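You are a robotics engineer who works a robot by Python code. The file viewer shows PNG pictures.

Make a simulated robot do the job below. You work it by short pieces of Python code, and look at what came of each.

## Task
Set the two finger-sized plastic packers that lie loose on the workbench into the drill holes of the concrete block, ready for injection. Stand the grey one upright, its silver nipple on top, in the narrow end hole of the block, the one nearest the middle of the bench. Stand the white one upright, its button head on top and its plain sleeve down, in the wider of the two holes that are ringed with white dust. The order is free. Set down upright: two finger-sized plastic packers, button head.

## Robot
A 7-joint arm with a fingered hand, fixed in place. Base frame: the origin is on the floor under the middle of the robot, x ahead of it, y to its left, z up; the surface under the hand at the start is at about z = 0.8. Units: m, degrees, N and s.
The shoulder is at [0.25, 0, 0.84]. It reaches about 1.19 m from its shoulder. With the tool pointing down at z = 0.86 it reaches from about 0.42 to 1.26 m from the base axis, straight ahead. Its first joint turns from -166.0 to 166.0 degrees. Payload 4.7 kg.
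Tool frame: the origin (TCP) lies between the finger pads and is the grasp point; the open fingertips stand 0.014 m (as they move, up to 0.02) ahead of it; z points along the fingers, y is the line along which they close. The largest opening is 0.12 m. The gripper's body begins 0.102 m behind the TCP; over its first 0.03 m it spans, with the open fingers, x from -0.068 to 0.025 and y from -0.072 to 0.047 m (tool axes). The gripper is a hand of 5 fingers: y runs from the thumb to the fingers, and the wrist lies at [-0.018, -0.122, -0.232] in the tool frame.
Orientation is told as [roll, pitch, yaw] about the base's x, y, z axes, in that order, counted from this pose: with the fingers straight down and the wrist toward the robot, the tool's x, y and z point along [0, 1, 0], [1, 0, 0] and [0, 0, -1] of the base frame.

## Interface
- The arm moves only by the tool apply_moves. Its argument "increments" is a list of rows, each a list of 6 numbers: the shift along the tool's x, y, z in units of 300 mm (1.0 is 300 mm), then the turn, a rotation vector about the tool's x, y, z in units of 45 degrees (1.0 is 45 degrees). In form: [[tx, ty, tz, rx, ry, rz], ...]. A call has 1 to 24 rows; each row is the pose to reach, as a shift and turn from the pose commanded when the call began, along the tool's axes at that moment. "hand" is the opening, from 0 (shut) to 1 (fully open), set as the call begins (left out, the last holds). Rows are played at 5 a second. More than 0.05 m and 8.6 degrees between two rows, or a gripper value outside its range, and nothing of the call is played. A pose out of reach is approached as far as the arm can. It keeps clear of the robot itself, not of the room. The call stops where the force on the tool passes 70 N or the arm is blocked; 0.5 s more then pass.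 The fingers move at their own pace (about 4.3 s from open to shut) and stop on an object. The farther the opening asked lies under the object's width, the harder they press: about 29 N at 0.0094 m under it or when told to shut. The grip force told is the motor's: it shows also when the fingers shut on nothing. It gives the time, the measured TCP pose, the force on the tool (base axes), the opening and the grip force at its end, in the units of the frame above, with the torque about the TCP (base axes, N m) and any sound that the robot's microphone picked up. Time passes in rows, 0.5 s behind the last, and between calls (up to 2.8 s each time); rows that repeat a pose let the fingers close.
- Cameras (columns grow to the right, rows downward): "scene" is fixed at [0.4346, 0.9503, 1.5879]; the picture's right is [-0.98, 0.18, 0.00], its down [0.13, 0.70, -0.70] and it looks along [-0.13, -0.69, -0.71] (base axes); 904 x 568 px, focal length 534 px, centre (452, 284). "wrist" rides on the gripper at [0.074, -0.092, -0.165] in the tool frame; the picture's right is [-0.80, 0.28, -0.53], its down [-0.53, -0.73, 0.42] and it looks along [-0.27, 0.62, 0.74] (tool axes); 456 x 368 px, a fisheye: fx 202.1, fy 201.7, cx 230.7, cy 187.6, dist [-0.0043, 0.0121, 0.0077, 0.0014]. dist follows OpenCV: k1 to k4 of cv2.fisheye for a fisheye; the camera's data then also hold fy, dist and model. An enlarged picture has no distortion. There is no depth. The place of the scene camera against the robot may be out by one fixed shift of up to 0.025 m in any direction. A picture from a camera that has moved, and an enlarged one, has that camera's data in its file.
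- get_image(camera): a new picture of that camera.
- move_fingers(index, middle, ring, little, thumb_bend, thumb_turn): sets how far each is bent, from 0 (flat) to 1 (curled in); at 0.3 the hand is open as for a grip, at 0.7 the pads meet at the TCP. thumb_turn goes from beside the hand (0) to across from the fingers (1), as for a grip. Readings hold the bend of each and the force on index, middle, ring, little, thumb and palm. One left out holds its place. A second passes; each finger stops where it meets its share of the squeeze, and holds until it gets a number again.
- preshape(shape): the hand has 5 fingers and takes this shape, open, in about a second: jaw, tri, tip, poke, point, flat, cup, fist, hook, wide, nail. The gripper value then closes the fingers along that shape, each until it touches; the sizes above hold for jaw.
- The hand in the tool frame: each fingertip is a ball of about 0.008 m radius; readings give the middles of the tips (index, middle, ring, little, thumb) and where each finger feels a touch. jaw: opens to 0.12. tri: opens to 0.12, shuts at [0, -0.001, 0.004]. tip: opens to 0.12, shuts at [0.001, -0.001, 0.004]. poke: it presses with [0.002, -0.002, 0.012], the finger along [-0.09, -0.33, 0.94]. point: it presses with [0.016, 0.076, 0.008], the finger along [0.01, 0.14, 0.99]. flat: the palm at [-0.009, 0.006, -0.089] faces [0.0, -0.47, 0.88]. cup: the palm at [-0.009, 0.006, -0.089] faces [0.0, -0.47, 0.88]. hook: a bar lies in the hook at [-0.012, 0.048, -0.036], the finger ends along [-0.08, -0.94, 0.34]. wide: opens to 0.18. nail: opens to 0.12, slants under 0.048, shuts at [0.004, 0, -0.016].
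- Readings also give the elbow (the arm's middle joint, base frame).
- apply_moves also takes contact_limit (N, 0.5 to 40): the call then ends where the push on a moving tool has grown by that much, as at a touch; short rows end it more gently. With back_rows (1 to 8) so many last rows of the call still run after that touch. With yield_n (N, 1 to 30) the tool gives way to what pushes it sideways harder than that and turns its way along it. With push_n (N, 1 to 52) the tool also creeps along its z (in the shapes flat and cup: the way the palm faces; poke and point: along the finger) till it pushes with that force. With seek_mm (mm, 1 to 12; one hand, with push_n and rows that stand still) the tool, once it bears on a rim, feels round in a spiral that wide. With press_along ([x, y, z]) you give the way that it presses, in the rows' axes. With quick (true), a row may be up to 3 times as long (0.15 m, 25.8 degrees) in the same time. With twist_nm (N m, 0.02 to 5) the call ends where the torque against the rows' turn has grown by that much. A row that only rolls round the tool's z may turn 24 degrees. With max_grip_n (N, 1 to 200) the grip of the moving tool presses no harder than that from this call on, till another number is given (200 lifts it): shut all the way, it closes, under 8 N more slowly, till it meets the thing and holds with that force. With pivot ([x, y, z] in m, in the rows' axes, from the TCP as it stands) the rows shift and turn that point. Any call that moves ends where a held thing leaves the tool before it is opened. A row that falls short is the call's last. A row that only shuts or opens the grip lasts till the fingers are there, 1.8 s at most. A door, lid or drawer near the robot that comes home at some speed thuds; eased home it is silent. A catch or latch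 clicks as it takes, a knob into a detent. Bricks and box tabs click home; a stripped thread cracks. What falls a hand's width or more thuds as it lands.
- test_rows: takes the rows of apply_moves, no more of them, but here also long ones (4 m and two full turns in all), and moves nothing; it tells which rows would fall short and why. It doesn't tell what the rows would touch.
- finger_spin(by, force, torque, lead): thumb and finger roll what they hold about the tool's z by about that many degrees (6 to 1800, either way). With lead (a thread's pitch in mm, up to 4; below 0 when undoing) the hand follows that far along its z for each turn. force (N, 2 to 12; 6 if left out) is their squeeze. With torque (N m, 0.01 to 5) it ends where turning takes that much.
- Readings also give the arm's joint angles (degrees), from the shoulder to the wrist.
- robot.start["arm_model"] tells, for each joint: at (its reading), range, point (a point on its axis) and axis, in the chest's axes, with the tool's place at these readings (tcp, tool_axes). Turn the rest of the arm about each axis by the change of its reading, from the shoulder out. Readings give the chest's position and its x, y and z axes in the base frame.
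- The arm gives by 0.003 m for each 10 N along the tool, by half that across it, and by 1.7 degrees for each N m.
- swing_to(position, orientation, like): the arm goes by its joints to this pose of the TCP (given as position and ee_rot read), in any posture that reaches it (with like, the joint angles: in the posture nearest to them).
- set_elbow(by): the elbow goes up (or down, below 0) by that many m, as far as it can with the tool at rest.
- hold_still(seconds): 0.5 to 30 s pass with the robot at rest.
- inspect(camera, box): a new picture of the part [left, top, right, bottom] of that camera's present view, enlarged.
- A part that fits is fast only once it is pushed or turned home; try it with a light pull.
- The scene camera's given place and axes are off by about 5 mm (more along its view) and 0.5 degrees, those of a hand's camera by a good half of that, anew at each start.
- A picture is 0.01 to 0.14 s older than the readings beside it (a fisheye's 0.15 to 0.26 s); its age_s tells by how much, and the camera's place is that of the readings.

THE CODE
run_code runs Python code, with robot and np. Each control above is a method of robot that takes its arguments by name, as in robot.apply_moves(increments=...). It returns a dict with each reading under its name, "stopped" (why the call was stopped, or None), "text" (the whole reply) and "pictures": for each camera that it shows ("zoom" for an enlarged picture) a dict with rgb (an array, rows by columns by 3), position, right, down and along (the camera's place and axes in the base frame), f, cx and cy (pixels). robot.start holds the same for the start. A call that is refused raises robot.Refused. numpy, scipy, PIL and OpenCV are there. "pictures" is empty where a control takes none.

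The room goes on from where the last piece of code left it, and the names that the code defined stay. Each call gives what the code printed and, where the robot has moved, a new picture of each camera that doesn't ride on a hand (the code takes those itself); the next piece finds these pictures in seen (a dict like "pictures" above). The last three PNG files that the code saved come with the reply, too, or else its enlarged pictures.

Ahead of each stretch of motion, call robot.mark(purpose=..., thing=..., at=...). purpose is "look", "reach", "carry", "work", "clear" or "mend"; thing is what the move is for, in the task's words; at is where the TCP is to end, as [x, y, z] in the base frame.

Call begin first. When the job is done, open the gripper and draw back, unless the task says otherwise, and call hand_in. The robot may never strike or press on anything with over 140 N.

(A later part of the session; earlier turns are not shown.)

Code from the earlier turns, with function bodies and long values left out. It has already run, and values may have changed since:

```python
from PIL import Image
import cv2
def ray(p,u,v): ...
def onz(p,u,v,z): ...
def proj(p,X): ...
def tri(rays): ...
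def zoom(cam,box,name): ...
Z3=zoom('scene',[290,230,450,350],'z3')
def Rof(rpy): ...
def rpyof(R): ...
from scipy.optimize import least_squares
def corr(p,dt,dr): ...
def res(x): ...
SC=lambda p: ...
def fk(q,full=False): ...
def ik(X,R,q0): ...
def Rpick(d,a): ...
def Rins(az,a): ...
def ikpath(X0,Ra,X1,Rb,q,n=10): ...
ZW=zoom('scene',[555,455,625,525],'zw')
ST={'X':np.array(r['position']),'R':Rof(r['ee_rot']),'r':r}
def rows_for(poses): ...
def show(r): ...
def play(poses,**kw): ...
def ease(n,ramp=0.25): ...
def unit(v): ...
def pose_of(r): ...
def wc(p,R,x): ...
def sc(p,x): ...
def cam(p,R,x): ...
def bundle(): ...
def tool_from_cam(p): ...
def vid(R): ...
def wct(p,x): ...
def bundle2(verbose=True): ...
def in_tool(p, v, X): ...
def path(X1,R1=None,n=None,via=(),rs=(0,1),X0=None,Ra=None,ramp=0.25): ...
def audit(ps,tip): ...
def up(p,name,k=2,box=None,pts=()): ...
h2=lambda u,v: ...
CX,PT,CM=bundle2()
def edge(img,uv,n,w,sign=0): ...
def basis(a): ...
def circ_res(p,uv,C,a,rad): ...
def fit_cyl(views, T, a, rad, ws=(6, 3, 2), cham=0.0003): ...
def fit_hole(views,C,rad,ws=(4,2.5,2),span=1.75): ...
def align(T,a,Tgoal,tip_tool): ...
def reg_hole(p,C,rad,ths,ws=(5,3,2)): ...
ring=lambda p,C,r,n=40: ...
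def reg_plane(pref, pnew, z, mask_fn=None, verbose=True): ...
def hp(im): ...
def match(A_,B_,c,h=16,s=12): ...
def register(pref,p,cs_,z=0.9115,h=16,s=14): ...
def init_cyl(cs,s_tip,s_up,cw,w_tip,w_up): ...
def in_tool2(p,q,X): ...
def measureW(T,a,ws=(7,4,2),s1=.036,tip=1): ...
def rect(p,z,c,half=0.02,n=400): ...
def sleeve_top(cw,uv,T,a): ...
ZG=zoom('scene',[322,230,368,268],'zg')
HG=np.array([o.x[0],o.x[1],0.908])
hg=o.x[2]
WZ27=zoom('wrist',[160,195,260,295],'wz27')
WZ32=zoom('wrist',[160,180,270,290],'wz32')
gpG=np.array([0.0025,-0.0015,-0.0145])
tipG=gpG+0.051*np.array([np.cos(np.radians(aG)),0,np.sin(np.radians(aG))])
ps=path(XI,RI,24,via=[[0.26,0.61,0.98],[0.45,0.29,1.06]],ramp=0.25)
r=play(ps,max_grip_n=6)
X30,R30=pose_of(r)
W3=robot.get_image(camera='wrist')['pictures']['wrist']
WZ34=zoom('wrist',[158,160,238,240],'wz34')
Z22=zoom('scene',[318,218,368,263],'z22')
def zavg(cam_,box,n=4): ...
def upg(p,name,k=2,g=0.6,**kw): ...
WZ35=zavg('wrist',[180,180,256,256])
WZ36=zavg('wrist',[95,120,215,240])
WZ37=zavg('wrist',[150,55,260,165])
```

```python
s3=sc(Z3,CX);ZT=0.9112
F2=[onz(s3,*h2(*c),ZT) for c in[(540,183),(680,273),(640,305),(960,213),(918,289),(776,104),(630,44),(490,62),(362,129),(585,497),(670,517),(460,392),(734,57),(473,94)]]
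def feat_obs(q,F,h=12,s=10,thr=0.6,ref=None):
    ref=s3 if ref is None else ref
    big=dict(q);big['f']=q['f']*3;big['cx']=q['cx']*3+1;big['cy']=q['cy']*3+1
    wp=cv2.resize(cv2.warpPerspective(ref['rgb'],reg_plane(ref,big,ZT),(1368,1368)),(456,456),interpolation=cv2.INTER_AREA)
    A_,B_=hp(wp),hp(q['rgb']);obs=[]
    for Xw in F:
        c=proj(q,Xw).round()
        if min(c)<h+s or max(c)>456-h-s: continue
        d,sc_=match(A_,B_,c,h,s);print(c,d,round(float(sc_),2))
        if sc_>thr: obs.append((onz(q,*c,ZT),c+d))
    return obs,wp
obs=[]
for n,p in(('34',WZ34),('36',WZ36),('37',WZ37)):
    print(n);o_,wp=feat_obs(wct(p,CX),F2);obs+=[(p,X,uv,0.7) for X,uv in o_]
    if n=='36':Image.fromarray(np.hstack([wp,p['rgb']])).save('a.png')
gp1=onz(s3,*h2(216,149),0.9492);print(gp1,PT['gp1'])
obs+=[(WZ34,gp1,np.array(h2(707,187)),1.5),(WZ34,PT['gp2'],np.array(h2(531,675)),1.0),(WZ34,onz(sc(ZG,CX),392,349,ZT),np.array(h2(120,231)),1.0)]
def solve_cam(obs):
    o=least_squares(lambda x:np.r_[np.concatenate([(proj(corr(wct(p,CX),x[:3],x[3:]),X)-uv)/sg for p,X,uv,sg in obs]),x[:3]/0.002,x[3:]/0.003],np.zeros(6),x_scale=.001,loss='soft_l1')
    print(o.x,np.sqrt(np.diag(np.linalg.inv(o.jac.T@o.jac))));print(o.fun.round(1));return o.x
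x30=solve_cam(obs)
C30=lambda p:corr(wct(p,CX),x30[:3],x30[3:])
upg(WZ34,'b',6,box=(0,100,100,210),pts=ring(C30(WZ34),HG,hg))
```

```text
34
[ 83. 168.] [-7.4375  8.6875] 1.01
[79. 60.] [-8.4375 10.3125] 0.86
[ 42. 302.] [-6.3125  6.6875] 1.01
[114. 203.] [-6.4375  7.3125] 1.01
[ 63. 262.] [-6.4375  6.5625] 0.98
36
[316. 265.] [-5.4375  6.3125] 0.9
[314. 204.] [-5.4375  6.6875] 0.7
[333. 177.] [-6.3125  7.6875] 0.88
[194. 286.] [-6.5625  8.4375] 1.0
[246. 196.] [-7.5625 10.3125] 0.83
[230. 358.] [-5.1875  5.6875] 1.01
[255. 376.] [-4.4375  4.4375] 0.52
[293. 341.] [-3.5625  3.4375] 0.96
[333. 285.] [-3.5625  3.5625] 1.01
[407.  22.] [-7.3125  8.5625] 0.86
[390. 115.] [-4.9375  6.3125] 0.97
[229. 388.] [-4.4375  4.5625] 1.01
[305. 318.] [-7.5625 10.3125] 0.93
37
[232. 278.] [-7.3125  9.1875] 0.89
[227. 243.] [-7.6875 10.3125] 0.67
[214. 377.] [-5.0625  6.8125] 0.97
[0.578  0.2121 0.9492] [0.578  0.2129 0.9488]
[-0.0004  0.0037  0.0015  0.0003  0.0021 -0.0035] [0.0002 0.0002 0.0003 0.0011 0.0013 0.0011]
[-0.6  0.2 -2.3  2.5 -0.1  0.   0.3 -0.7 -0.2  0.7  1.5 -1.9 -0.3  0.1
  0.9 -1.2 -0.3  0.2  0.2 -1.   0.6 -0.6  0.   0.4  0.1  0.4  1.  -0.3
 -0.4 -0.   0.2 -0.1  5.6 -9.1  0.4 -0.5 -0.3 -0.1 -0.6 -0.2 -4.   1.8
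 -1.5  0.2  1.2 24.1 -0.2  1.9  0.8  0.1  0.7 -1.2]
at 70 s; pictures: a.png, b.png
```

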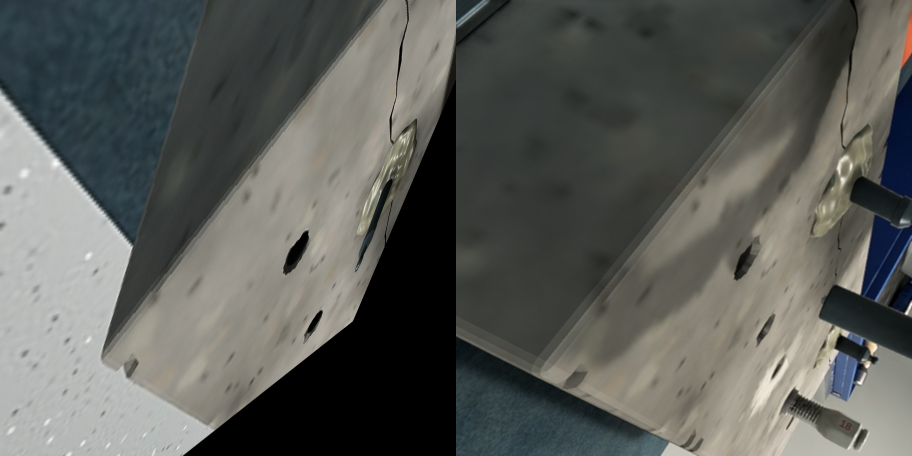

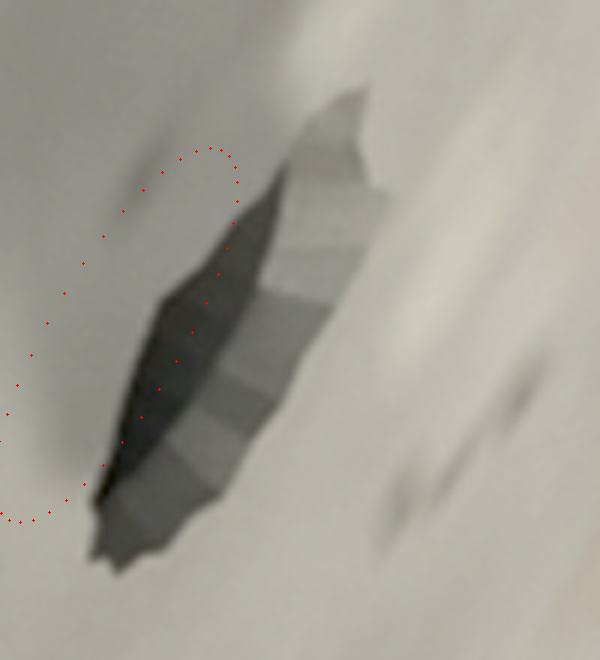

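```python
obs=obs[:-1]
res_=[np.linalg.norm(proj(C30(p),X)-uv)/sg for p,X,uv,sg in obs];obs=[o for o,e in zip(obs,res_) if e<3 or o[3]>=1]
x30=solve_cam(obs)
sg_=sc(ZG,CX);o_,d_=ray(sg_,*proj(sg_,HG));C0=o_+d_*(0.909-o_[2])/d_[2]
HG2,hg2,dh=fit_hole([sg_,C30(WZ34)],C0,0.0061,span=1.0)
pts=[d[2] for d in dh if d[0] is not sg_]
# single-view fit of the packer
def fit1(p,T,a,rad,rng,prior,ws=(4,2,1.5)):
    img=p['rgb'].astype(float)
    for w in ws:
        data=[];e=p['position']-T;e-=a*(e@a);D=np.linalg.norm(e);e/=D;n=np.cross(a,e)
        for sg,rr in zip((1,-1),rng):
            off=rad*(sg*n*np.sqrt(1-(rad/D)**2)+e*rad/D);t=unit(proj(p,T+off+a*.01)-proj(p,T+off))
            for s_ in rr:data.append(edge(img,proj(p,T+off+a*s_),np.array([-t[1],t[0]]),w)[0])
        u,v=basis(a)
        def f(x):
            T_=x[:3];a_=unit(a+x[3]*u+x[4]*v);out=[]
            for uv in data:
                o,d=ray(p,*uv);out.append((abs((o-T_)@unit(np.cross(d,a_)))-x[5])*p['f']/np.linalg.norm(o-T_)/0.5)
            return np.r_[out,prior(T_,a_,x[5])]
        o=least_squares(f,np.r_[T,0,0,rad],x_scale=.001,loss='soft_l1')
        T,a,rad=o.x[:3],unit(a+o.x[3]*u+o.x[4]*v),o.x[5]
    print('T',T,'a',a,'rad',round(rad,5),'res',np.median(abs(o.fun[:len(data)])).round(2),o.fun[len(data):].round(1));return T,a,rad,data
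# calibrate radius and length on the bench picture
q=wct(WZ27,CX);e0=onz(q,*h2(245,336),0.8058);e2=onz(q,*h2(777,523),0.8076)
Tb,ab,rb,_=fit1(q,e0,unit(e2-e0),.0058,[np.linspace(.003,.04,20)]*2,lambda T,a,r_:np.r_[(proj(q,T)-h2(245,336)),(T[2]-.8058)/1e-4,(a[2]-.0229)/.002])
print('collar underside at',(sleeve_top(q,h2(676,495),Tb,ab)-Tb)@ab)
sW=sc(ZW,CX);f0=onz(sW,269,25,0.8058);f2=onz(sW,74,372,0.8076);print('len scene',np.linalg.norm(f2-f0),'len wrist',np.linalg.norm(e2-e0))
fit1(sW,f0,unit(f2-f0),.0058,[np.linspace(.003,.055,20)]*2,lambda T,a,r_:np.r_[(proj(sW,T)-(269,25))/3,(T[2]-.8058)/1e-4,(a[2]-.0229)/.002])
q=wct(WZ32,CX);e0=onz(q,*h2(275,171),0.8058);e2=onz(q,*h2(727,356),0.8073)
Tb,ab,rb2,_=fit1(q,e0,unit(e2-e0),.0058,[np.linspace(.003,.038,20)]*2,lambda T,a,r_:np.r_[(proj(q,T)-h2(275,171)),(T[2]-.8058)/1e-4,(a[2]-.0229)/.002])
print('at pick, tool:',in_tool2(WZ32,q,Tb),in_tool2(WZ32,q,Tb+ab*.05))
q=wct(WZ35,CX);Xt,Rt=tool_from_cam(WZ35)
o_,d_=ray(q,*h2(113,251));T0=o_+d_*np.linalg.norm(Xt+Rt@tipG-o_);a0=unit(Xt+Rt@gpG-T0)
rng=[np.linspace(.002,.042,30)]*2
print('free radius, grip depth fixed')
T,a,rad,dd=fit1(q,T0,a0,.0058,rng,lambda T,a,r_:np.r_[(proj(q,T)-h2(113,251)),((Rt.T@(T+a*.05-Xt))[2]+0.0138)/3e-4],ws=(8,4,2))
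print(in_tool2(WZ35,q,T),in_tool2(WZ35,q,T+a*.05),'collar',(sleeve_top(q,h2(812,556),T,a)-T)@a,'view angle at tip',np.degrees(np.arcsin(unit(q['position']-T)@a)))
u,v=basis(a);cir=lambda C,r_:[proj(q,C+r_*(u*np.cos(t)+v*np.sin(t))) for t in np.linspace(0,6.28,50)]
upg(WZ35,'a',6,box=(30,80,130,180),pts=cir(T,rad-.0004));upg(WZ35,'c',6,0.4,box=(356,230,456,340),pts=cir(T+a*.0632,.0072))
upg(WZ34,'b',6,box=(0,100,100,210),pts=ring(C30(WZ34),HG2,hg2))
```

```text
[-0.0004  0.0038  0.0015  0.0003  0.0023 -0.0041] [0.0002 0.0002 0.0003 0.0012 0.0014 0.0011]
[-0.5  0.4  0.1  0.   0.5 -0.7 -0.   0.7  1.5 -1.8 -0.4  0.3  0.9 -1.
 -0.4  0.6  0.  -0.6  0.6 -0.4  0.1  0.5  0.2  0.4  0.9 -0.1 -0.4  0.1
  0.3 -0.   0.3 -0.3 -0.5  0.1 -0.6 -0.1 -4.   1.8 -1.3 -0.  -0.2  1.9
  0.8  0.1  0.8 -1.4]
hole [0.4994 0.2017 0.9093] 0.00595 0.24
T [0.2108 0.6007 0.8058] a [0.7075 0.7063 0.0231] rad 0.00619 res 0.45 [ 0.  -0.1  0.   0.1]
collar underside at 0.06445649886696504
len scene 0.07915795883314214 len wrist 0.07868242687265008
T [0.1985 0.6105 0.8058] a [0.7005 0.7132 0.023 ] rad 0.00633 res 0.75 [ 0.3  0.1 -0.   0.1]
T [0.214  0.5986 0.8058] a [0.6771 0.7356 0.0231] rad 0.00551 res 0.41 [-0.4  1.8  0.   0.1]
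at pick, tool: [ 0.0521 -0.0045 -0.0023] [ 0.0035 -0.0027 -0.0139]
free radius, grip depth fixed
T [0.5064 0.1952 0.937 ] a [-0.0685  0.1009  0.9925] rad 0.00606 res 0.44 [ 0.2 -0.6 -0. ]
[0.052  0.0013 0.0052] [ 0.0059 -0.0027 -0.0138] collar 0.06460844269189707 view angle at tip 14.598245802974487
at 70 s; pictures: a.png, c.png, b.png
```

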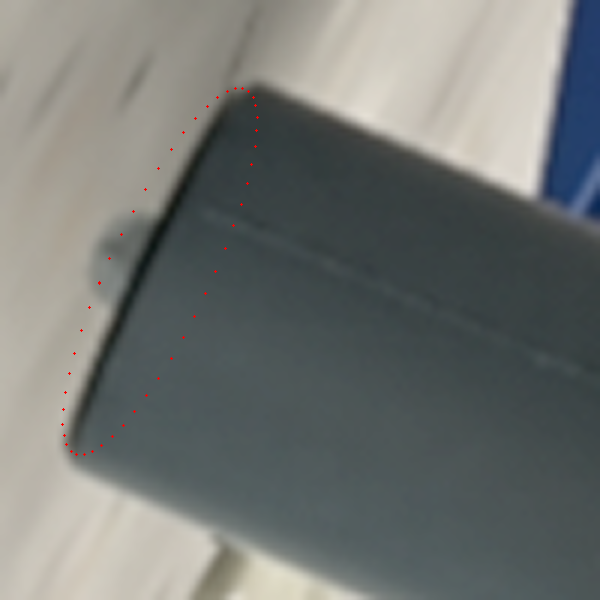

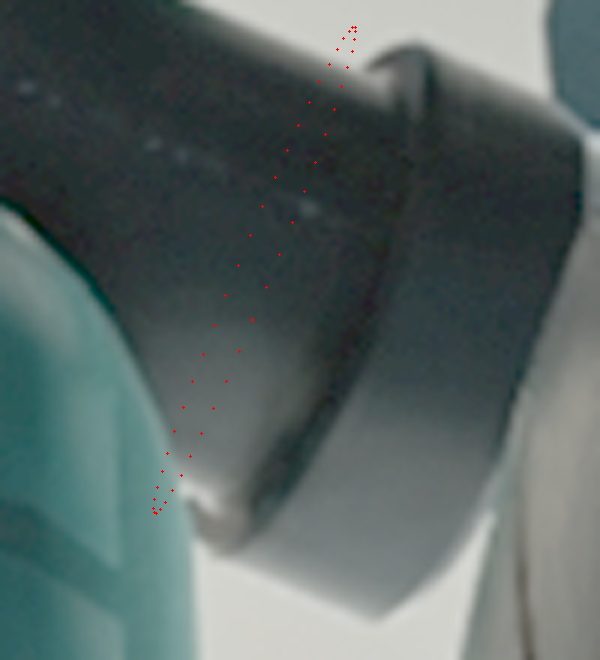

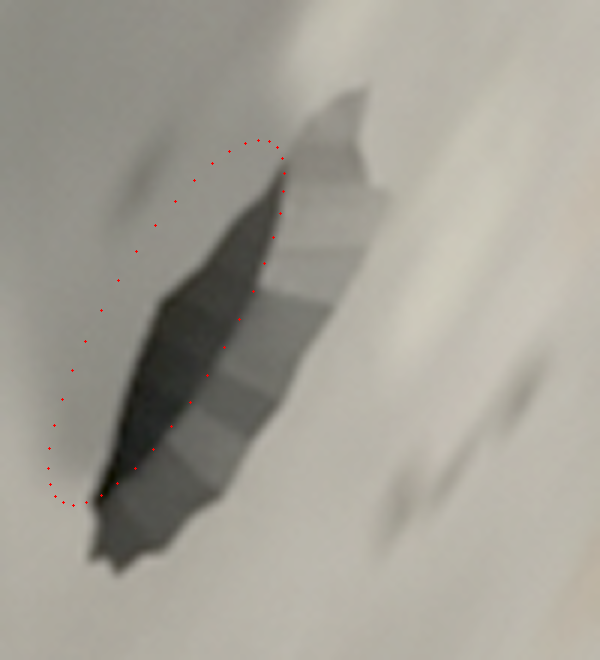

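```python
HG=HG2.copy()
h6=lambda u,v,x0,y0:np.array([(u+.5)/6-.5+x0,(v+.5)/6-.5+y0])
img=WZ35['rgb'].astype(float)
pa,pb=h6(232,98,30,80),h6(69,440,30,80);t=unit(pb-pa);nn=np.array([-t[1],t[0]])
tip_pts=[edge(img,pa+(pb-pa)*s_+nn*1.5,nn,3.5)[0] for s_ in list(np.linspace(.06,.32,10))+list(np.linspace(.66,.94,10))]
print([round(float((p_-pa)@nn),2) for p_ in tip_pts],np.linalg.norm(pb-pa))
col_pts=[h6(*c,356,230) for c in[(430,85),(420,160),(403,240),(378,315),(345,395),(305,465),(265,520)]]
def fitG(q,side,tip_pts,col_pts,T,a,wcol=1.0):
    Xt,Rt=tool_from_cam(WZ35);u,v=basis(a)
    def f(x):
        T_=x[:3];a_=unit(a+x[3]*u+x[4]*v);out=[]
        for uv in side:
            o,d=ray(q,*uv);out.append((abs((o-T_)@unit(np.cross(d,a_)))-x[5])*q['f']/np.linalg.norm(o-T_)/2.0)
        out+=[circ_res(q,uv,T_,a_,x[5]-0.0005)/0.3 for uv in tip_pts]
        out+=[circ_res(q,uv,T_+a_*x[6],a_,0.0073)/0.6*wcol for uv in col_pts]
        out+=[(x[6]-0.065)/0.0006,((Rt.T@(T_+a_*.051-Xt))[2]+0.0137)/6e-4]
        return out
    o=least_squares(f,np.r_[T,0,0,.006,.065],x_scale=.001,loss='soft_l1',diff_step=None)
    T,a=o.x[:3],unit(a+o.x[3]*u+o.x[4]*v)
    print('rad,len',o.x[5:],'view angle',np.degrees(np.arcsin(unit(q['position']-T)@a)).round(1),'range',np.linalg.norm(q['position']-T).round(4),'tool',Rt.T@(T-Xt),Rt.T@(T+a*.051-Xt),o.fun[len(side):].round(1))
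    return T,a,o.x[5],o.x[6]
q=wct(WZ35,CX)
fitG(q,dd,tip_pts,col_pts,T0,a0,0.2)
T,a,rad,Lc=fitG(q,dd,tip_pts,col_pts,T0,a0)
Xt,Rt=tool_from_cam(WZ35);tipG=Rt.T@(T-Xt);axT=Rt.T@a
u,v=basis(a)
upg(WZ35,'a',6,box=(30,80,130,180),pts=cir(T,rad-.0005));upg(WZ35,'c',6,0.4,box=(356,230,456,340),pts=cir(T+a*Lc,.0073))
def to_world(p,qreg,t):
    q0=wct(p,CX);Xt,Rt=tool_from_cam(p);c=np.linalg.solve(np.c_[q0['right'],q0['down'],q0['along']],Xt+Rt@t-q0['position'])
    return qreg['position']+np.c_[qreg['right'],qreg['down'],qreg['along']]@c
Tw=to_world(WZ35,C30(WZ35),tipG);aw=unit(to_world(WZ35,C30(WZ35),tipG+axT*.05)-Tw)
print('tip-hole',Tw-HG,'axis',aw,'sight',unit((HG-C30(WZ35)['position'])*[1,1,0]))
```

```text
[1.75, 1.75, 2.0, 2.25, 2.25, 2.5, 2.5, 2.5, 2.5, 2.5, 2.5, 2.5, 2.5, 2.25, 2.25, 2.0, 2.0, 1.75, 1.5, 1.5] 63.14291549950619
rad,len [0.0059 0.0646] view angle 0.8 range 0.1889 tool [ 0.054  -0.0043 -0.0046] [ 0.0039 -0.0023 -0.0136] [-0.3 -0.2  0.7  0.6  0.7 -0.2 -0.1 -0.1 -0.1 -0.1 -0.5 -0.6 -0.6  0.1
  0.   0.8  0.7  0.7 -0.2 -0.3  0.2 -0.3 -0.3 -0.3 -0.1  0.   0.4 -0.7
  0.2]
rad,len [0.0058 0.0643] view angle -3.2 range 0.1854 tool [ 0.0543 -0.0061 -0.0076] [ 0.0038 -0.0023 -0.0136] [-0.5 -0.9 -0.4  0.2 -0.1  0.6  0.4  0.2  0.1  0.   0.3  0.5  0.7  0.
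  0.3 -0.3  0.1 -0.4 -0.8 -0.3  3.6 -0.5 -1.3 -1.5 -0.3  1.   3.7 -1.2
  0.1]
tip-hole [-0.0068  0.0037  0.0307] axis [ 0.2074 -0.0476  0.9771] sight [ 0.8788 -0.4772 -0.    ]
at 70 s; pictures: a.png, c.png
```

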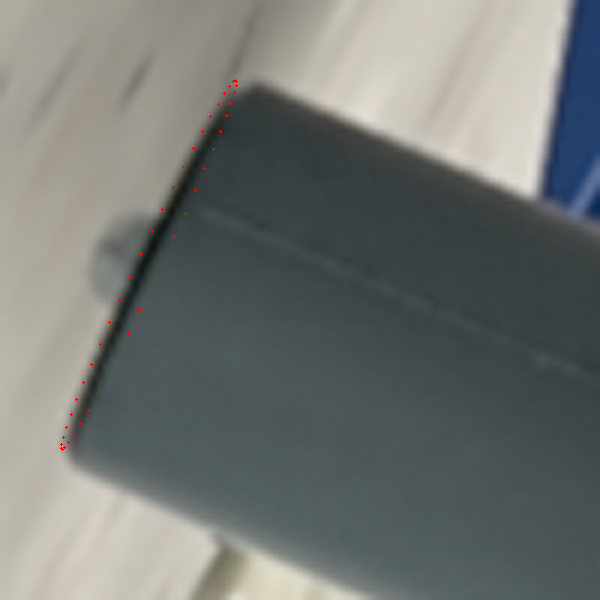

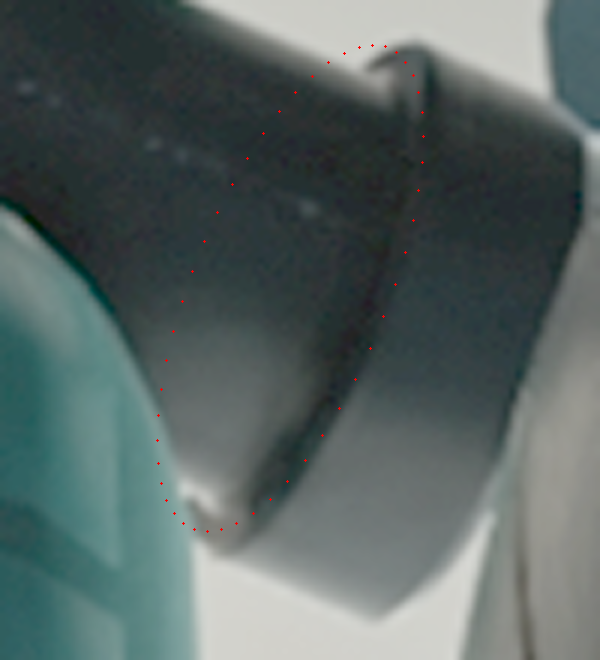

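```python
col_pts=[h6(*c,356,230) for c in[(375,63),(392,50),(412,45),(428,60),(432,95),(420,160),(403,240),(378,315),(345,395),(305,465),(265,520),(235,550),(212,548),(195,525)]]
def fitG(q,side,tip_pts,col_pts,T,a,wcol=1.0,wtip=1.0):
    Xt,Rt=tool_from_cam(WZ35);u,v=basis(a)
    def f(x):
        T_=x[:3];a_=unit(a+x[3]*u+x[4]*v);out=[]
        for uv in side:
            o,d=ray(q,*uv);out.append((abs((o-T_)@unit(np.cross(d,a_)))-x[5])*q['f']/np.linalg.norm(o-T_)/2.0)
        out+=[circ_res(q,uv,T_,a_,x[5]-0.0005)/0.25*wtip for uv in tip_pts]
        out+=[circ_res(q,uv,T_+a_*x[6],a_,x[7])/0.6*wcol for uv in col_pts]
        out+=[(x[6]-0.0653)/0.002,((Rt.T@(T_+a_*.051-Xt))[2]+0.0137)/6e-4]
        return out
    o=least_squares(f,np.r_[T,0,0,.006,.065,.0073],x_scale=.001,loss='soft_l1')
    T,a=o.x[:3],unit(a+o.x[3]*u+o.x[4]*v)
    print('rad,len',o.x[5:],'view angle',np.degrees(np.arcsin(unit(q['position']-T)@a)).round(1),'range',np.linalg.norm(q['position']-T).round(4),'tool',Rt.T@(T-Xt),Rt.T@(T+a*.051-Xt),o.fun[len(side):].round(1))
    return T,a,o.x[5],o.x[6],o.x[7]
o_,d_=ray(q,*h2(111,250));T1=o_+d_*0.192;a1=unit(Xt+Rt@np.array([0.004,-0.0023,-0.0137])-T1)
fitG(q,dd,tip_pts,col_pts,T1,a1,0.1,1);fitG(q,dd,tip_pts,col_pts,T1,a1,1,0.2)
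T,a,rad,Lc,rc=fitG(q,dd,tip_pts,col_pts,T1,a1)
tipG=Rt.T@(T-Xt);axT=Rt.T@a;u,v=basis(a)
upg(WZ35,'a',6,box=(30,80,130,180),pts=cir(T,rad-.0005));upg(WZ35,'c',6,0.4,box=(356,230,456,340),pts=cir(T+a*Lc,rc))
Tw=to_world(WZ35,C30(WZ35),tipG);aw=unit(to_world(WZ35,C30(WZ35),tipG+axT*.05)-Tw)
print('tip-hole',Tw-HG,'axis',aw)
```

```text
rad,len [0.0059 0.0644 0.0076] view angle 4.6 range 0.1923 tool [ 0.0533 -0.0026 -0.0017] [ 0.0037 -0.0023 -0.0137] [-0.1  0.6  0.2 -0.3  0.1 -0.5 -0.2  0.1  0.3  0.5  0.1 -0.1 -0.5  0.2
 -0.3  0.3 -0.3  0.   0.3 -0.6  0.   0.   0.  -0.  -0.  -0.2 -0.1 -0.
  0.   0.   0.   0.1 -0.   0.  -0.4  0. ]
rad,len [0.0059 0.0644 0.0076] view angle 4.8 range 0.1925 tool [ 0.0533 -0.0026 -0.0016] [ 0.0037 -0.0023 -0.0137] [-0.   0.1  0.  -0.1  0.  -0.1 -0.   0.   0.1  0.1  0.  -0.  -0.1  0.
 -0.   0.1 -0.1  0.   0.  -0.1  0.2  0.1 -0.1 -0.1 -0.3 -1.5 -0.5 -0.
  0.7  0.4  0.4  1.3 -0.6  0.1 -0.4  0. ]
rad,len [0.0059 0.0647 0.0075] view angle 1.8 range 0.1896 tool [ 0.0541 -0.004  -0.0039] [ 0.0041 -0.0024 -0.0137] [-3.3 -3.  -1.7 -0.5 -0.2  0.9  1.1  1.3  1.4  1.5  1.9  1.8  1.7  0.6
  0.5 -0.6 -0.8 -2.  -3.3 -3.6 -2.3 -0.9  1.1  1.6  0.2 -2.2 -1.9 -1.7
 -0.9 -0.5  0.6  2.5  0.7 -1.6 -0.3  0. ]
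tip-hole [-0.0032  0.0017  0.0296] axis [ 0.1332 -0.0072  0.9911]
at 70 s; pictures: a.png, c.png
```

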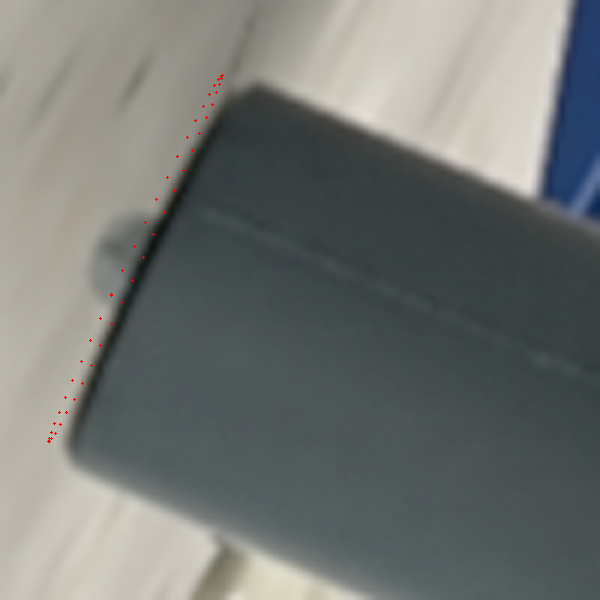

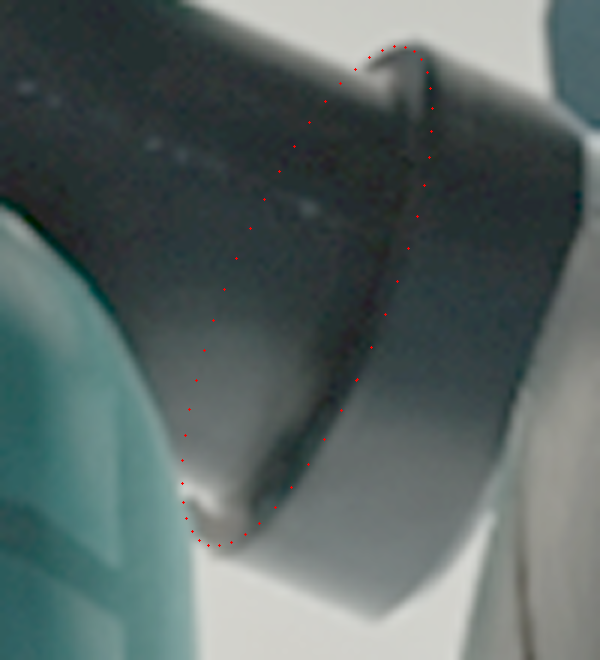

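```python
T,a,rad,Lc,rc=fitG(q,dd,tip_pts,col_pts,T1,a1,1,0.2)
tipG=Rt.T@(T-Xt);axT=Rt.T@a
Tw=to_world(WZ35,C30(WZ35),tipG);aw=unit(to_world(WZ35,C30(WZ35),tipG+axT*.05)-Tw)
print('tip-hole',Tw-HG,'axis',aw)
SD=unit((HG-C30(WZ35)['position'])*[1,1,0]);LD=np.cross([0,0,1.],SD)
goal=np.array([HG[0],HG[1],ZT+0.0055])-SD*0.0004
r=play(path(ST['X']+goal-Tw,None,7))
WZ38=zavg('wrist',[160,165,236,241]);upg(WZ38,'a',g=.8)
print(tool_from_cam(WZ38)[0],ST['X'])
upg(WZ38,'b',4,.8,box=(60,110,260,310),pts=ring(C30(WZ38),np.array([HG[0],HG[1],ZT]),hg2))
```

```text
rad,len [0.0059 0.0644 0.0076] view angle 4.8 range 0.1925 tool [ 0.0533 -0.0026 -0.0016] [ 0.0037 -0.0023 -0.0137] [-0.   0.1  0.  -0.1  0.  -0.1 -0.   0.   0.1  0.1  0.  -0.  -0.1  0.
 -0.   0.1 -0.1  0.   0.  -0.1  0.2  0.1 -0.1 -0.1 -0.3 -1.5 -0.5 -0.
  0.7  0.4  0.4  1.3 -0.6  0.1 -0.4  0. ]
tip-hole [-0.0007  0.0003  0.0297] axis [0.0855 0.0191 0.9962]
{'t': 72.0, 'stopped': None, 'position': [0.514, 0.1906, 0.9647], 'ee_rot': [-74.7, 4.5, 32.5], 'force': [0.2, -0.4, 0.2], 'wrist_torque': [-0.03, 0.01, 0.0], 'gripper_width': 0.0068, 'grip_force': 2.7, 'finger forces': [2.8, 0.0, 0.0, 0.0, 2.8, 0.0], 'joint angles': [-81.1, -23.8, 28.1, 126.7, -71.4, 88.7, 48.0]}
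tips [0.0042, 0.0109, -0.0139] [0.003, -0.0159, -0.016]
touch [[0.0042, 0.0033, -0.0128], None, None, None, [0.0032, -0.009, -0.0152]]
joints allow a turn about the tool's z of [50.0, -160.0]
[0.5142 0.1898 0.9652] [0.5132 0.1892 0.9619]
at 72 s; pictures: scene, a.png, b.png
```

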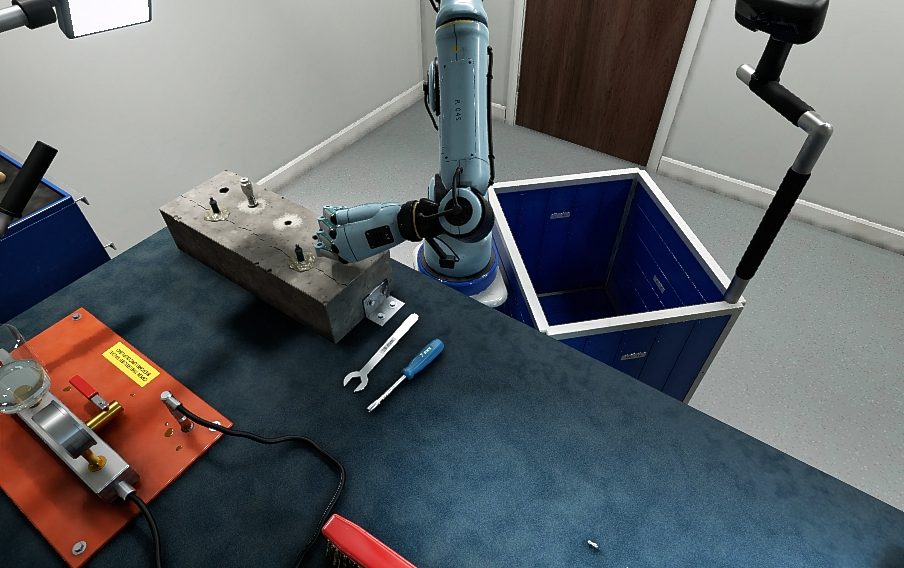

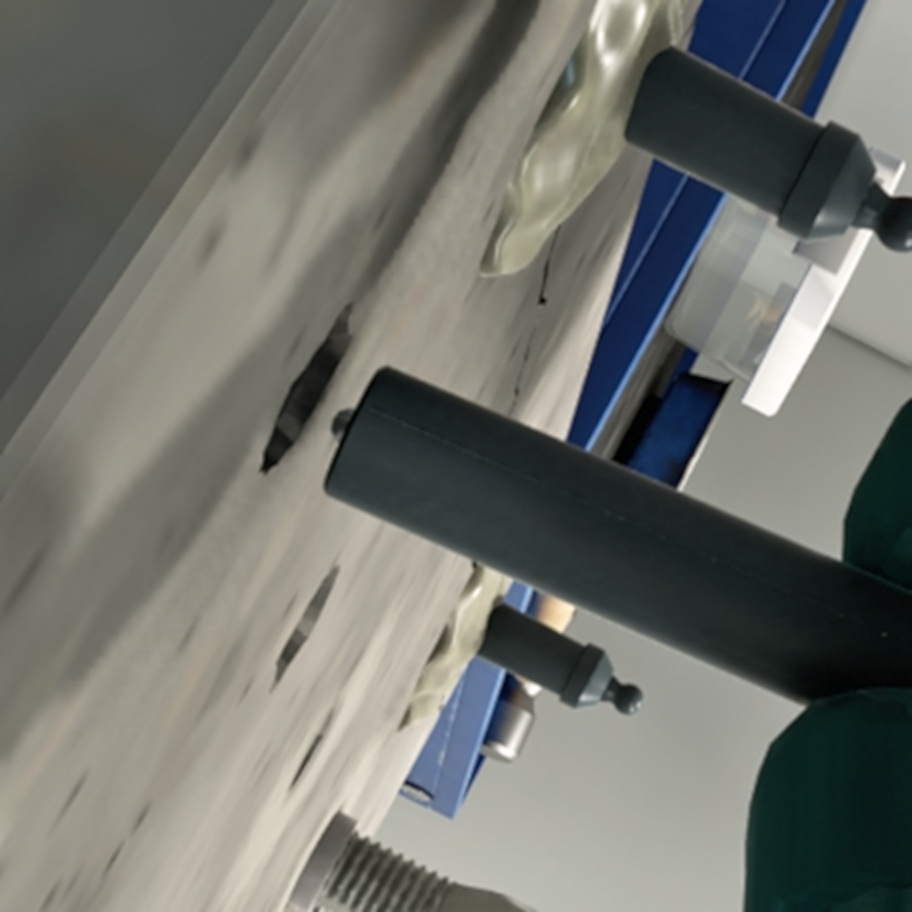

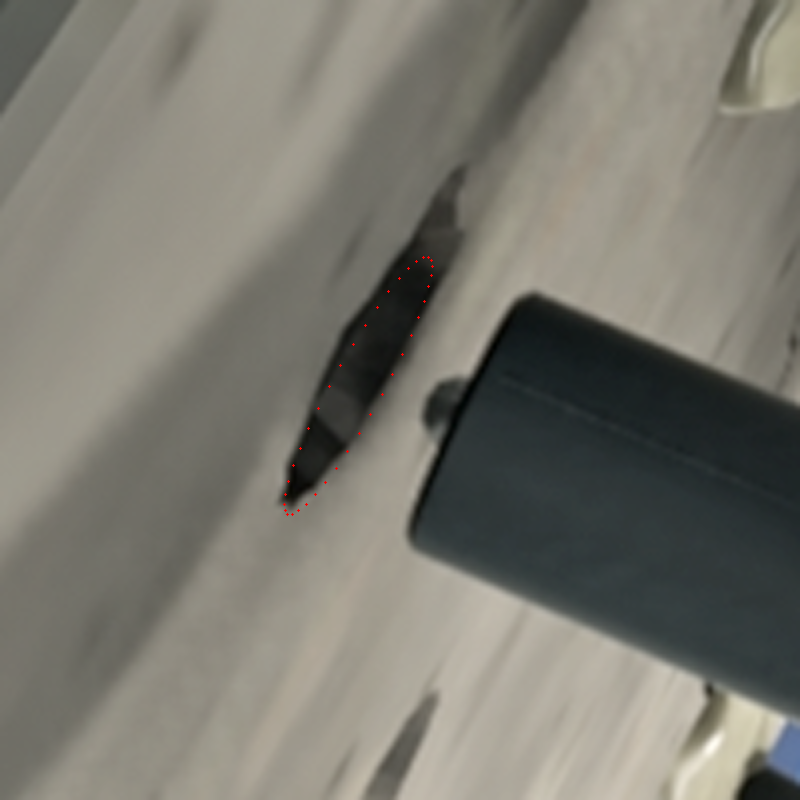

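```python
import io,contextlib
REF={'34':C30(WZ34),'36':C30(WZ36),'37':C30(WZ37)}
holeF=[np.array([HG[0],HG[1],ZT])]
def measureG(extra=()):
    pa=zavg('wrist',[160,165,236,241],2);pb=zavg('wrist',[110,130,230,250],2);pc=zavg('wrist',[160,60,270,170],2);pt=zavg('wrist',[180,180,256,256],2)
    obs=[]
    with contextlib.redirect_stdout(io.StringIO()):
        for p,ref in((pa,'34'),(pb,'36'),(pc,'37')):
            o_,_=feat_obs(C30(p),F2,h=12,s=12,thr=0.85,ref=REF[ref]);obs+=[(p,X,uv,0.7) for X,uv in o_]
    obs+=[(pa,X,np.array(uv),0.7) for X,uv in extra]
    o=least_squares(lambda x:np.r_[np.concatenate([(proj(corr(C30(p),x[:3],x[3:]),X)-uv)/sg for p,X,uv,sg in obs]),x[:3]/0.001,x[3:]/0.0015],np.zeros(6),x_scale=.001,loss='cauchy')
    print(len(obs),o.x,np.abs(o.fun).round(1))
    qr=lambda p:corr(C30(p),o.x[:3],o.x[3:])
    d,sc_=match(hp(WZ35['rgb']),hp(pt['rgb']),(62,128),30,25);print('tip shift in hand px',d,sc_)
    q0=wct(WZ35,CX);Xt,Rt=tool_from_cam(WZ35);uv=proj(q0,Xt+Rt@tipG)+d
    o_,d_=ray(qr(pt),*uv);Tw=o_+d_*0.1925
    print('tip-hole',Tw-[HG[0],HG[1],ZT],'along sight',(Tw-HG)@SD,'lateral',(Tw-HG)@LD)
    upg(pa,'b',4,.8,box=(60,110,260,310),pts=ring(qr(pa),np.array([HG[0],HG[1],ZT]),hg2))
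    return Tw,qr,pa
v1=onz(REF['34'],*h6(368,86,0,100),ZT);v2=onz(REF['34'],*h6(105,568,0,100),ZT)
g2=tri([ray(REF['34'],*h2(531,675)),(PT['gp2'],np.array([0,0,1.]))])[0];o_,d_=ray(REF['34'],*h2(531,675));g2=o_+d_*((g2-o_)@d_)
Tw,qr,pa=measureG([(v1,((465+.5)/4-.5+60,(165+.5)/4-.5+110)),(v2,((285+.5)/4-.5+60,(503+.5)/4-.5+110)),(g2,h2(628,698))])
Z23=robot.inspect(camera='scene',box=[318,218,368,263])['pictures']['zoom']
m=cv2.matchTemplate(hp(Z23['rgb']),hp(Z22['rgb'])[170:260,60:200],cv2.TM_CCOEFF_NORMED);j,i=np.unravel_index(m.argmax(),m.shape)
Pk=X30+R30@np.array([0.005,0.058,-0.035]);cs=sc(Z22,CX);print(proj(cs,Pk),'seen shift',i-60,j-170,'pure drop',proj(cs,Pk-[0,0,.0233])-proj(cs,Pk),'per mm x',proj(cs,Pk+[.001,0,0])-proj(cs,Pk),'per mm y',proj(cs,Pk+[0,.001,0])-proj(cs,Pk))
```

```text
17 [ 0.0008 -0.0019 -0.0004 -0.0011 -0.0024 -0.0006] [ 8.2 14.8 22.6  0.5 19.9  7.2  0.3  0.1  4.4  5.6  4.4 25.6  0.2  0.8
  0.4  1.   0.3  0.1  0.3  0.1  0.2  0.3  0.2  0.5  1.2  0.5  0.1  2.2
  0.5  1.4  0.7  0.7  0.3  0.6  0.8  1.9  0.4  0.7  1.6  0.4]
tip shift in hand px [ 0.3125 -0.3125] 0.878248
tip-hole [ 0.0011 -0.0011  0.0046] along sight 0.0014717837294327132 lateral -0.0004462465054073157
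[ 76.9005 297.4302] seen shift 22 136 pure drop [ 32.9822 132.1267] per mm x [-7.7493  0.9214] per mm y [0.0012 4.9355]
at 72 s; pictures: b.png
```

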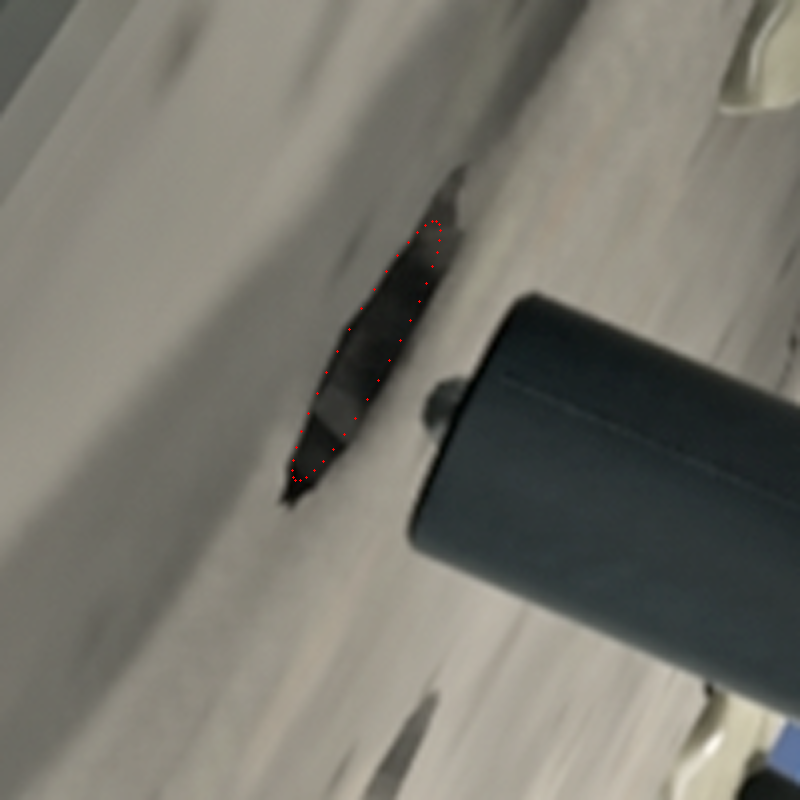

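```python
r=play(path(ST['X']+[-0.0012,0.0009,-0.0032],None,4))
Tw,qr,pa=measureG()
upg(pa,'a',g=.8)
def scene_shift(Zref,box=(170,260,60,200)):
    Zn=robot.inspect(camera='scene',box=[318,218,368,263])['pictures']['zoom']
    m=cv2.matchTemplate(hp(Zn['rgb']),hp(Zref['rgb'])[box[0]:box[1],box[2]:box[3]],cv2.TM_CCOEFF_NORMED);j,i=np.unravel_index(m.argmax(),m.shape);return np.array([i-box[2],j-box[0]])
print(scene_shift(Z22),tool_from_cam(pa)[0])
```

```text
{'t': 73.1, 'stopped': None, 'position': [0.5126, 0.1882, 0.9616], 'ee_rot': [-74.7, 4.3, 32.2], 'force': [-0.5, 0.5, 1.0], 'wrist_torque': [0.03, -0.02, -0.01], 'gripper_width': 0.0068, 'grip_force': 3.0, 'finger forces': [2.8, 0.0, 0.0, 0.0, 2.9, 0.1], 'joint angles': [-81.3, -23.7, 28.3, 126.7, -71.0, 88.9, 48.6]}
tips [0.0042, 0.0109, -0.0139] [0.003, -0.0159, -0.016]
touch [[0.0042, 0.0034, -0.0124], None, None, None, [0.0034, -0.0085, -0.0143]]
joints allow a turn about the tool's z of [50.0, -160.0]
13 [ 0.0001 -0.0023 -0.0016 -0.0036 -0.0002  0.0077] [33.3 13.7 35.3 12.2 26.4 18.3  0.   0.1  0.7  1.5  0.5  0.3  0.   0.3
  0.1  0.7  0.9  0.5  0.1  0.2  0.4  1.8  1.8  5.1  0.   0.1  0.1  2.3
  1.6  2.4  0.1  5.1]
tip shift in hand px [-4.4375 -1.8125] 0.7257757
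tip-hole [-0.0014 -0.0005 -0.0003] along sight -0.0010198721065316145 lateral -0.0010874829286941585
[ 39 150] [0.5118 0.1893 0.9624]
at 73 s; pictures: scene, b.png, a.png
```

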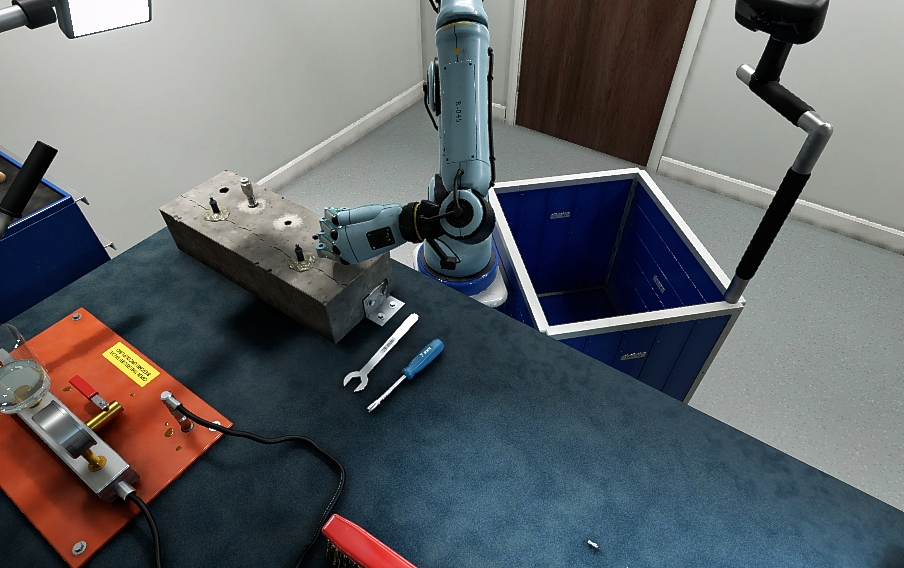

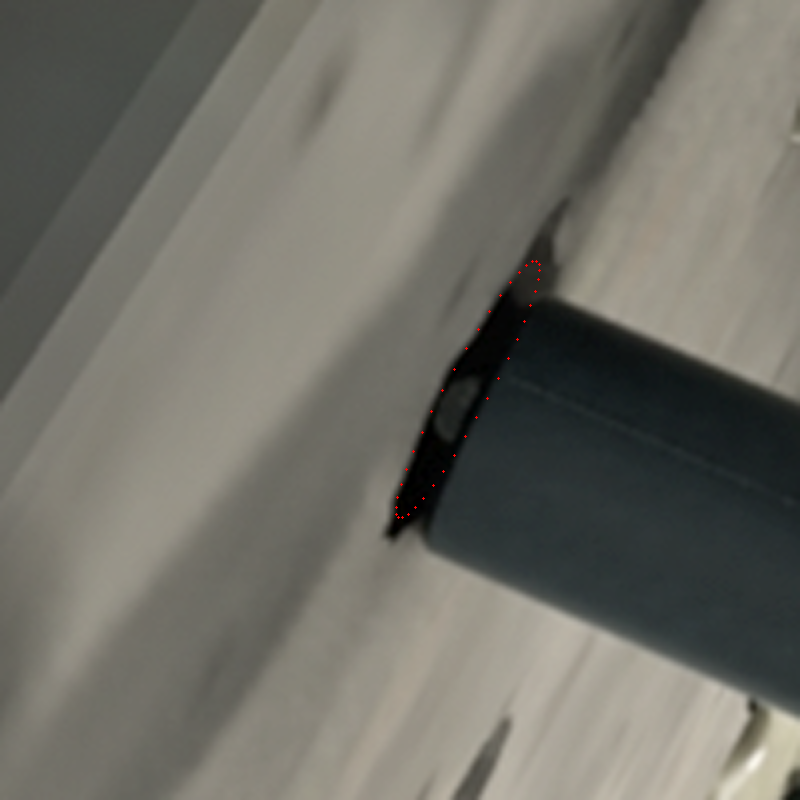

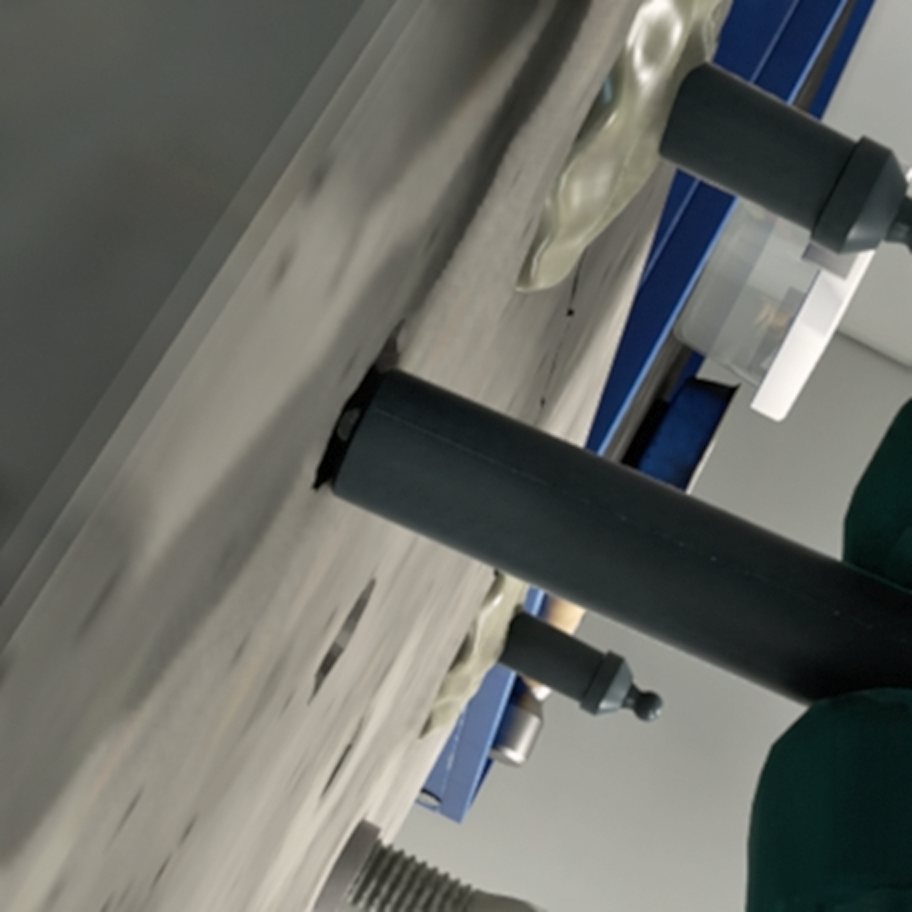

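```python
WZ39=zavg('wrist',[180,180,256,256])
for n,c,h in(('collar',(410,315),16),('collar top',(422,245),14),('thumb',(275,285),20),('index',(315,165),20),('edge mid',(230,240),14)):
    print(n,match(hp(WZ35['rgb']),hp(WZ39['rgb']),c,h,8))
upg(WZ39,'a',6,.45,box=(20,70,140,190));upg(WZ39,'c',6,0.4,box=(356,230,456,340),pts=col_pts);upg(WZ39,'b')
```

```text
collar (array([2.4375, 1.4375]), np.float32(0.9768738))
collar top (array([2.6875, 1.4375]), np.float32(0.9786215))
thumb (array([0.6875, 0.5625]), np.float32(1.0074749))
index (array([ 0.3125, -1.1875]), np.float32(0.9979341))
edge mid (array([2.5625, 0.5625]), np.float32(1.0043296))
at 73 s; pictures: a.png, c.png, b.png
```

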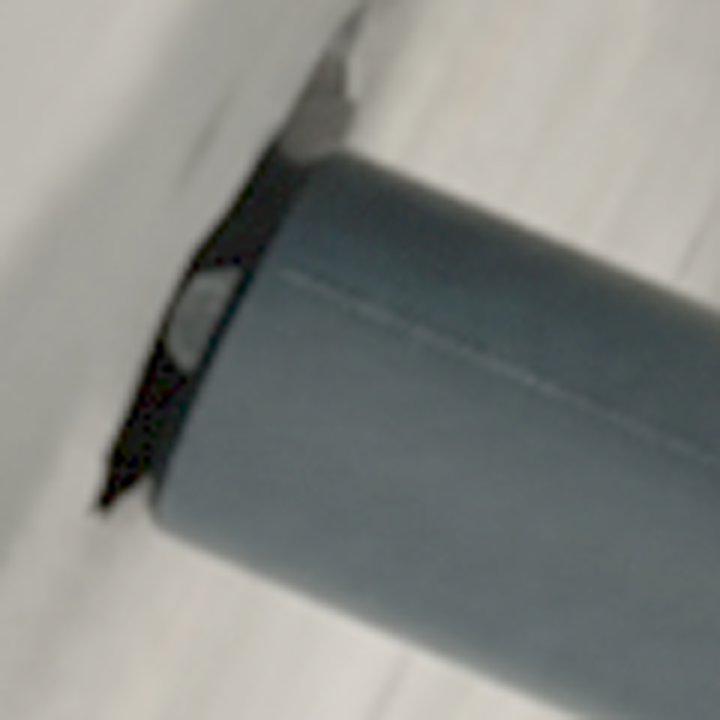

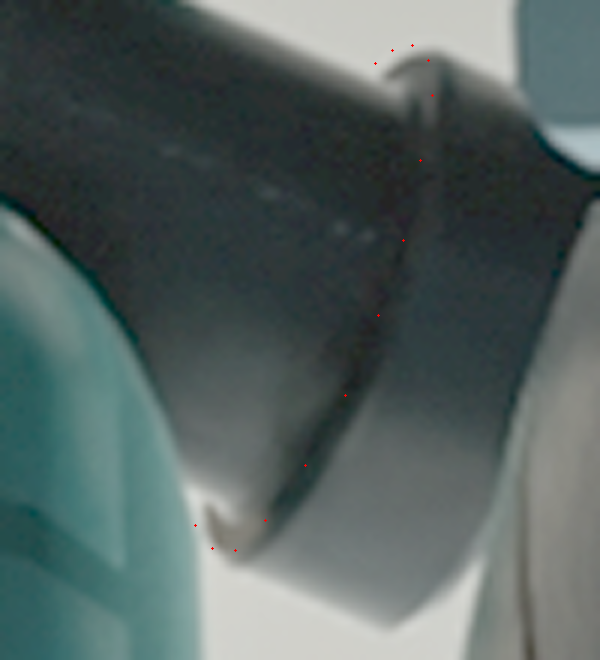

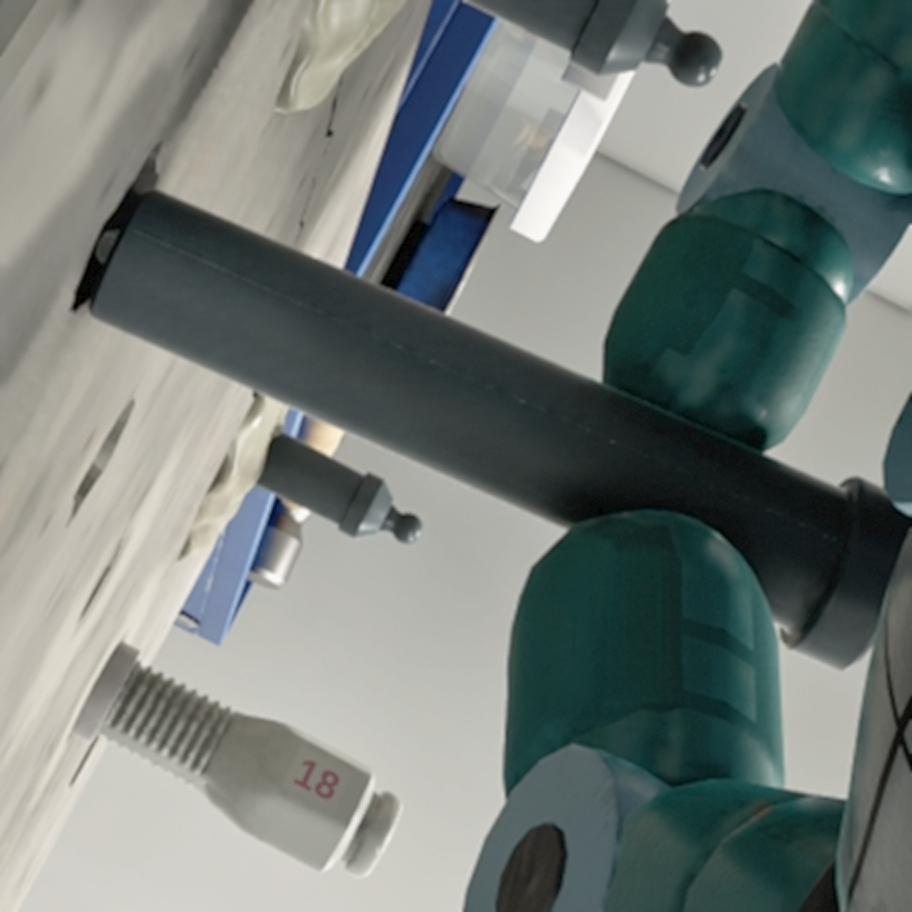

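```python
upg(ZG,'c',6,0.7,box=(380,280,535,395))
poly=[(392,349),(407,331),(411,319),(421,313),(425,304),(442,303),(450,298),(464,299),(480,297),(489,303),(503,304),(507,312),(517,317),(516,328),(521,335),(521,350),(505,356),(492,362),(481,368),(474,380),(455,381),(438,383),(431,372),(418,366),(410,360),(397,358)]
PW=[onz(sg_,*c,ZT) for c in poly]
upg(WZ34,'a',6,box=(0,100,100,210),pts=[proj(REF['34'],X) for X in PW])
upg(WZ39,'b',6,.45,box=(20,60,140,180),pts=[proj(qr(WZ39),X) for X in PW]+[proj(qr(WZ39),np.array([HG[0],HG[1],ZT]))])
print(np.mean(PW,0)-HG)
o_,d_=ray(qr(WZ39),*h6(228,340,20,70))
for rg in(0.190,0.1925,0.195,0.1975):
    X=o_+d_*rg-[HG[0],HG[1],ZT];print(rg,X@SD,X@LD,X[2])
```

```text
[-0.0001  0.0003  0.0019]
0.19 -0.003299625940409336 -0.0011786396257007282 0.0014017202350804503
0.1925 -0.0008258166971319407 -0.0011746007271251995 0.0010408164872837133
0.195 0.001647992546145481 -0.0011705618285497194 0.0006799127394870874
0.1975 0.0041218017894228895 -0.001166522929974215 0.00031900899169035046
at 73 s; pictures: c.png, a.png, b.png
```

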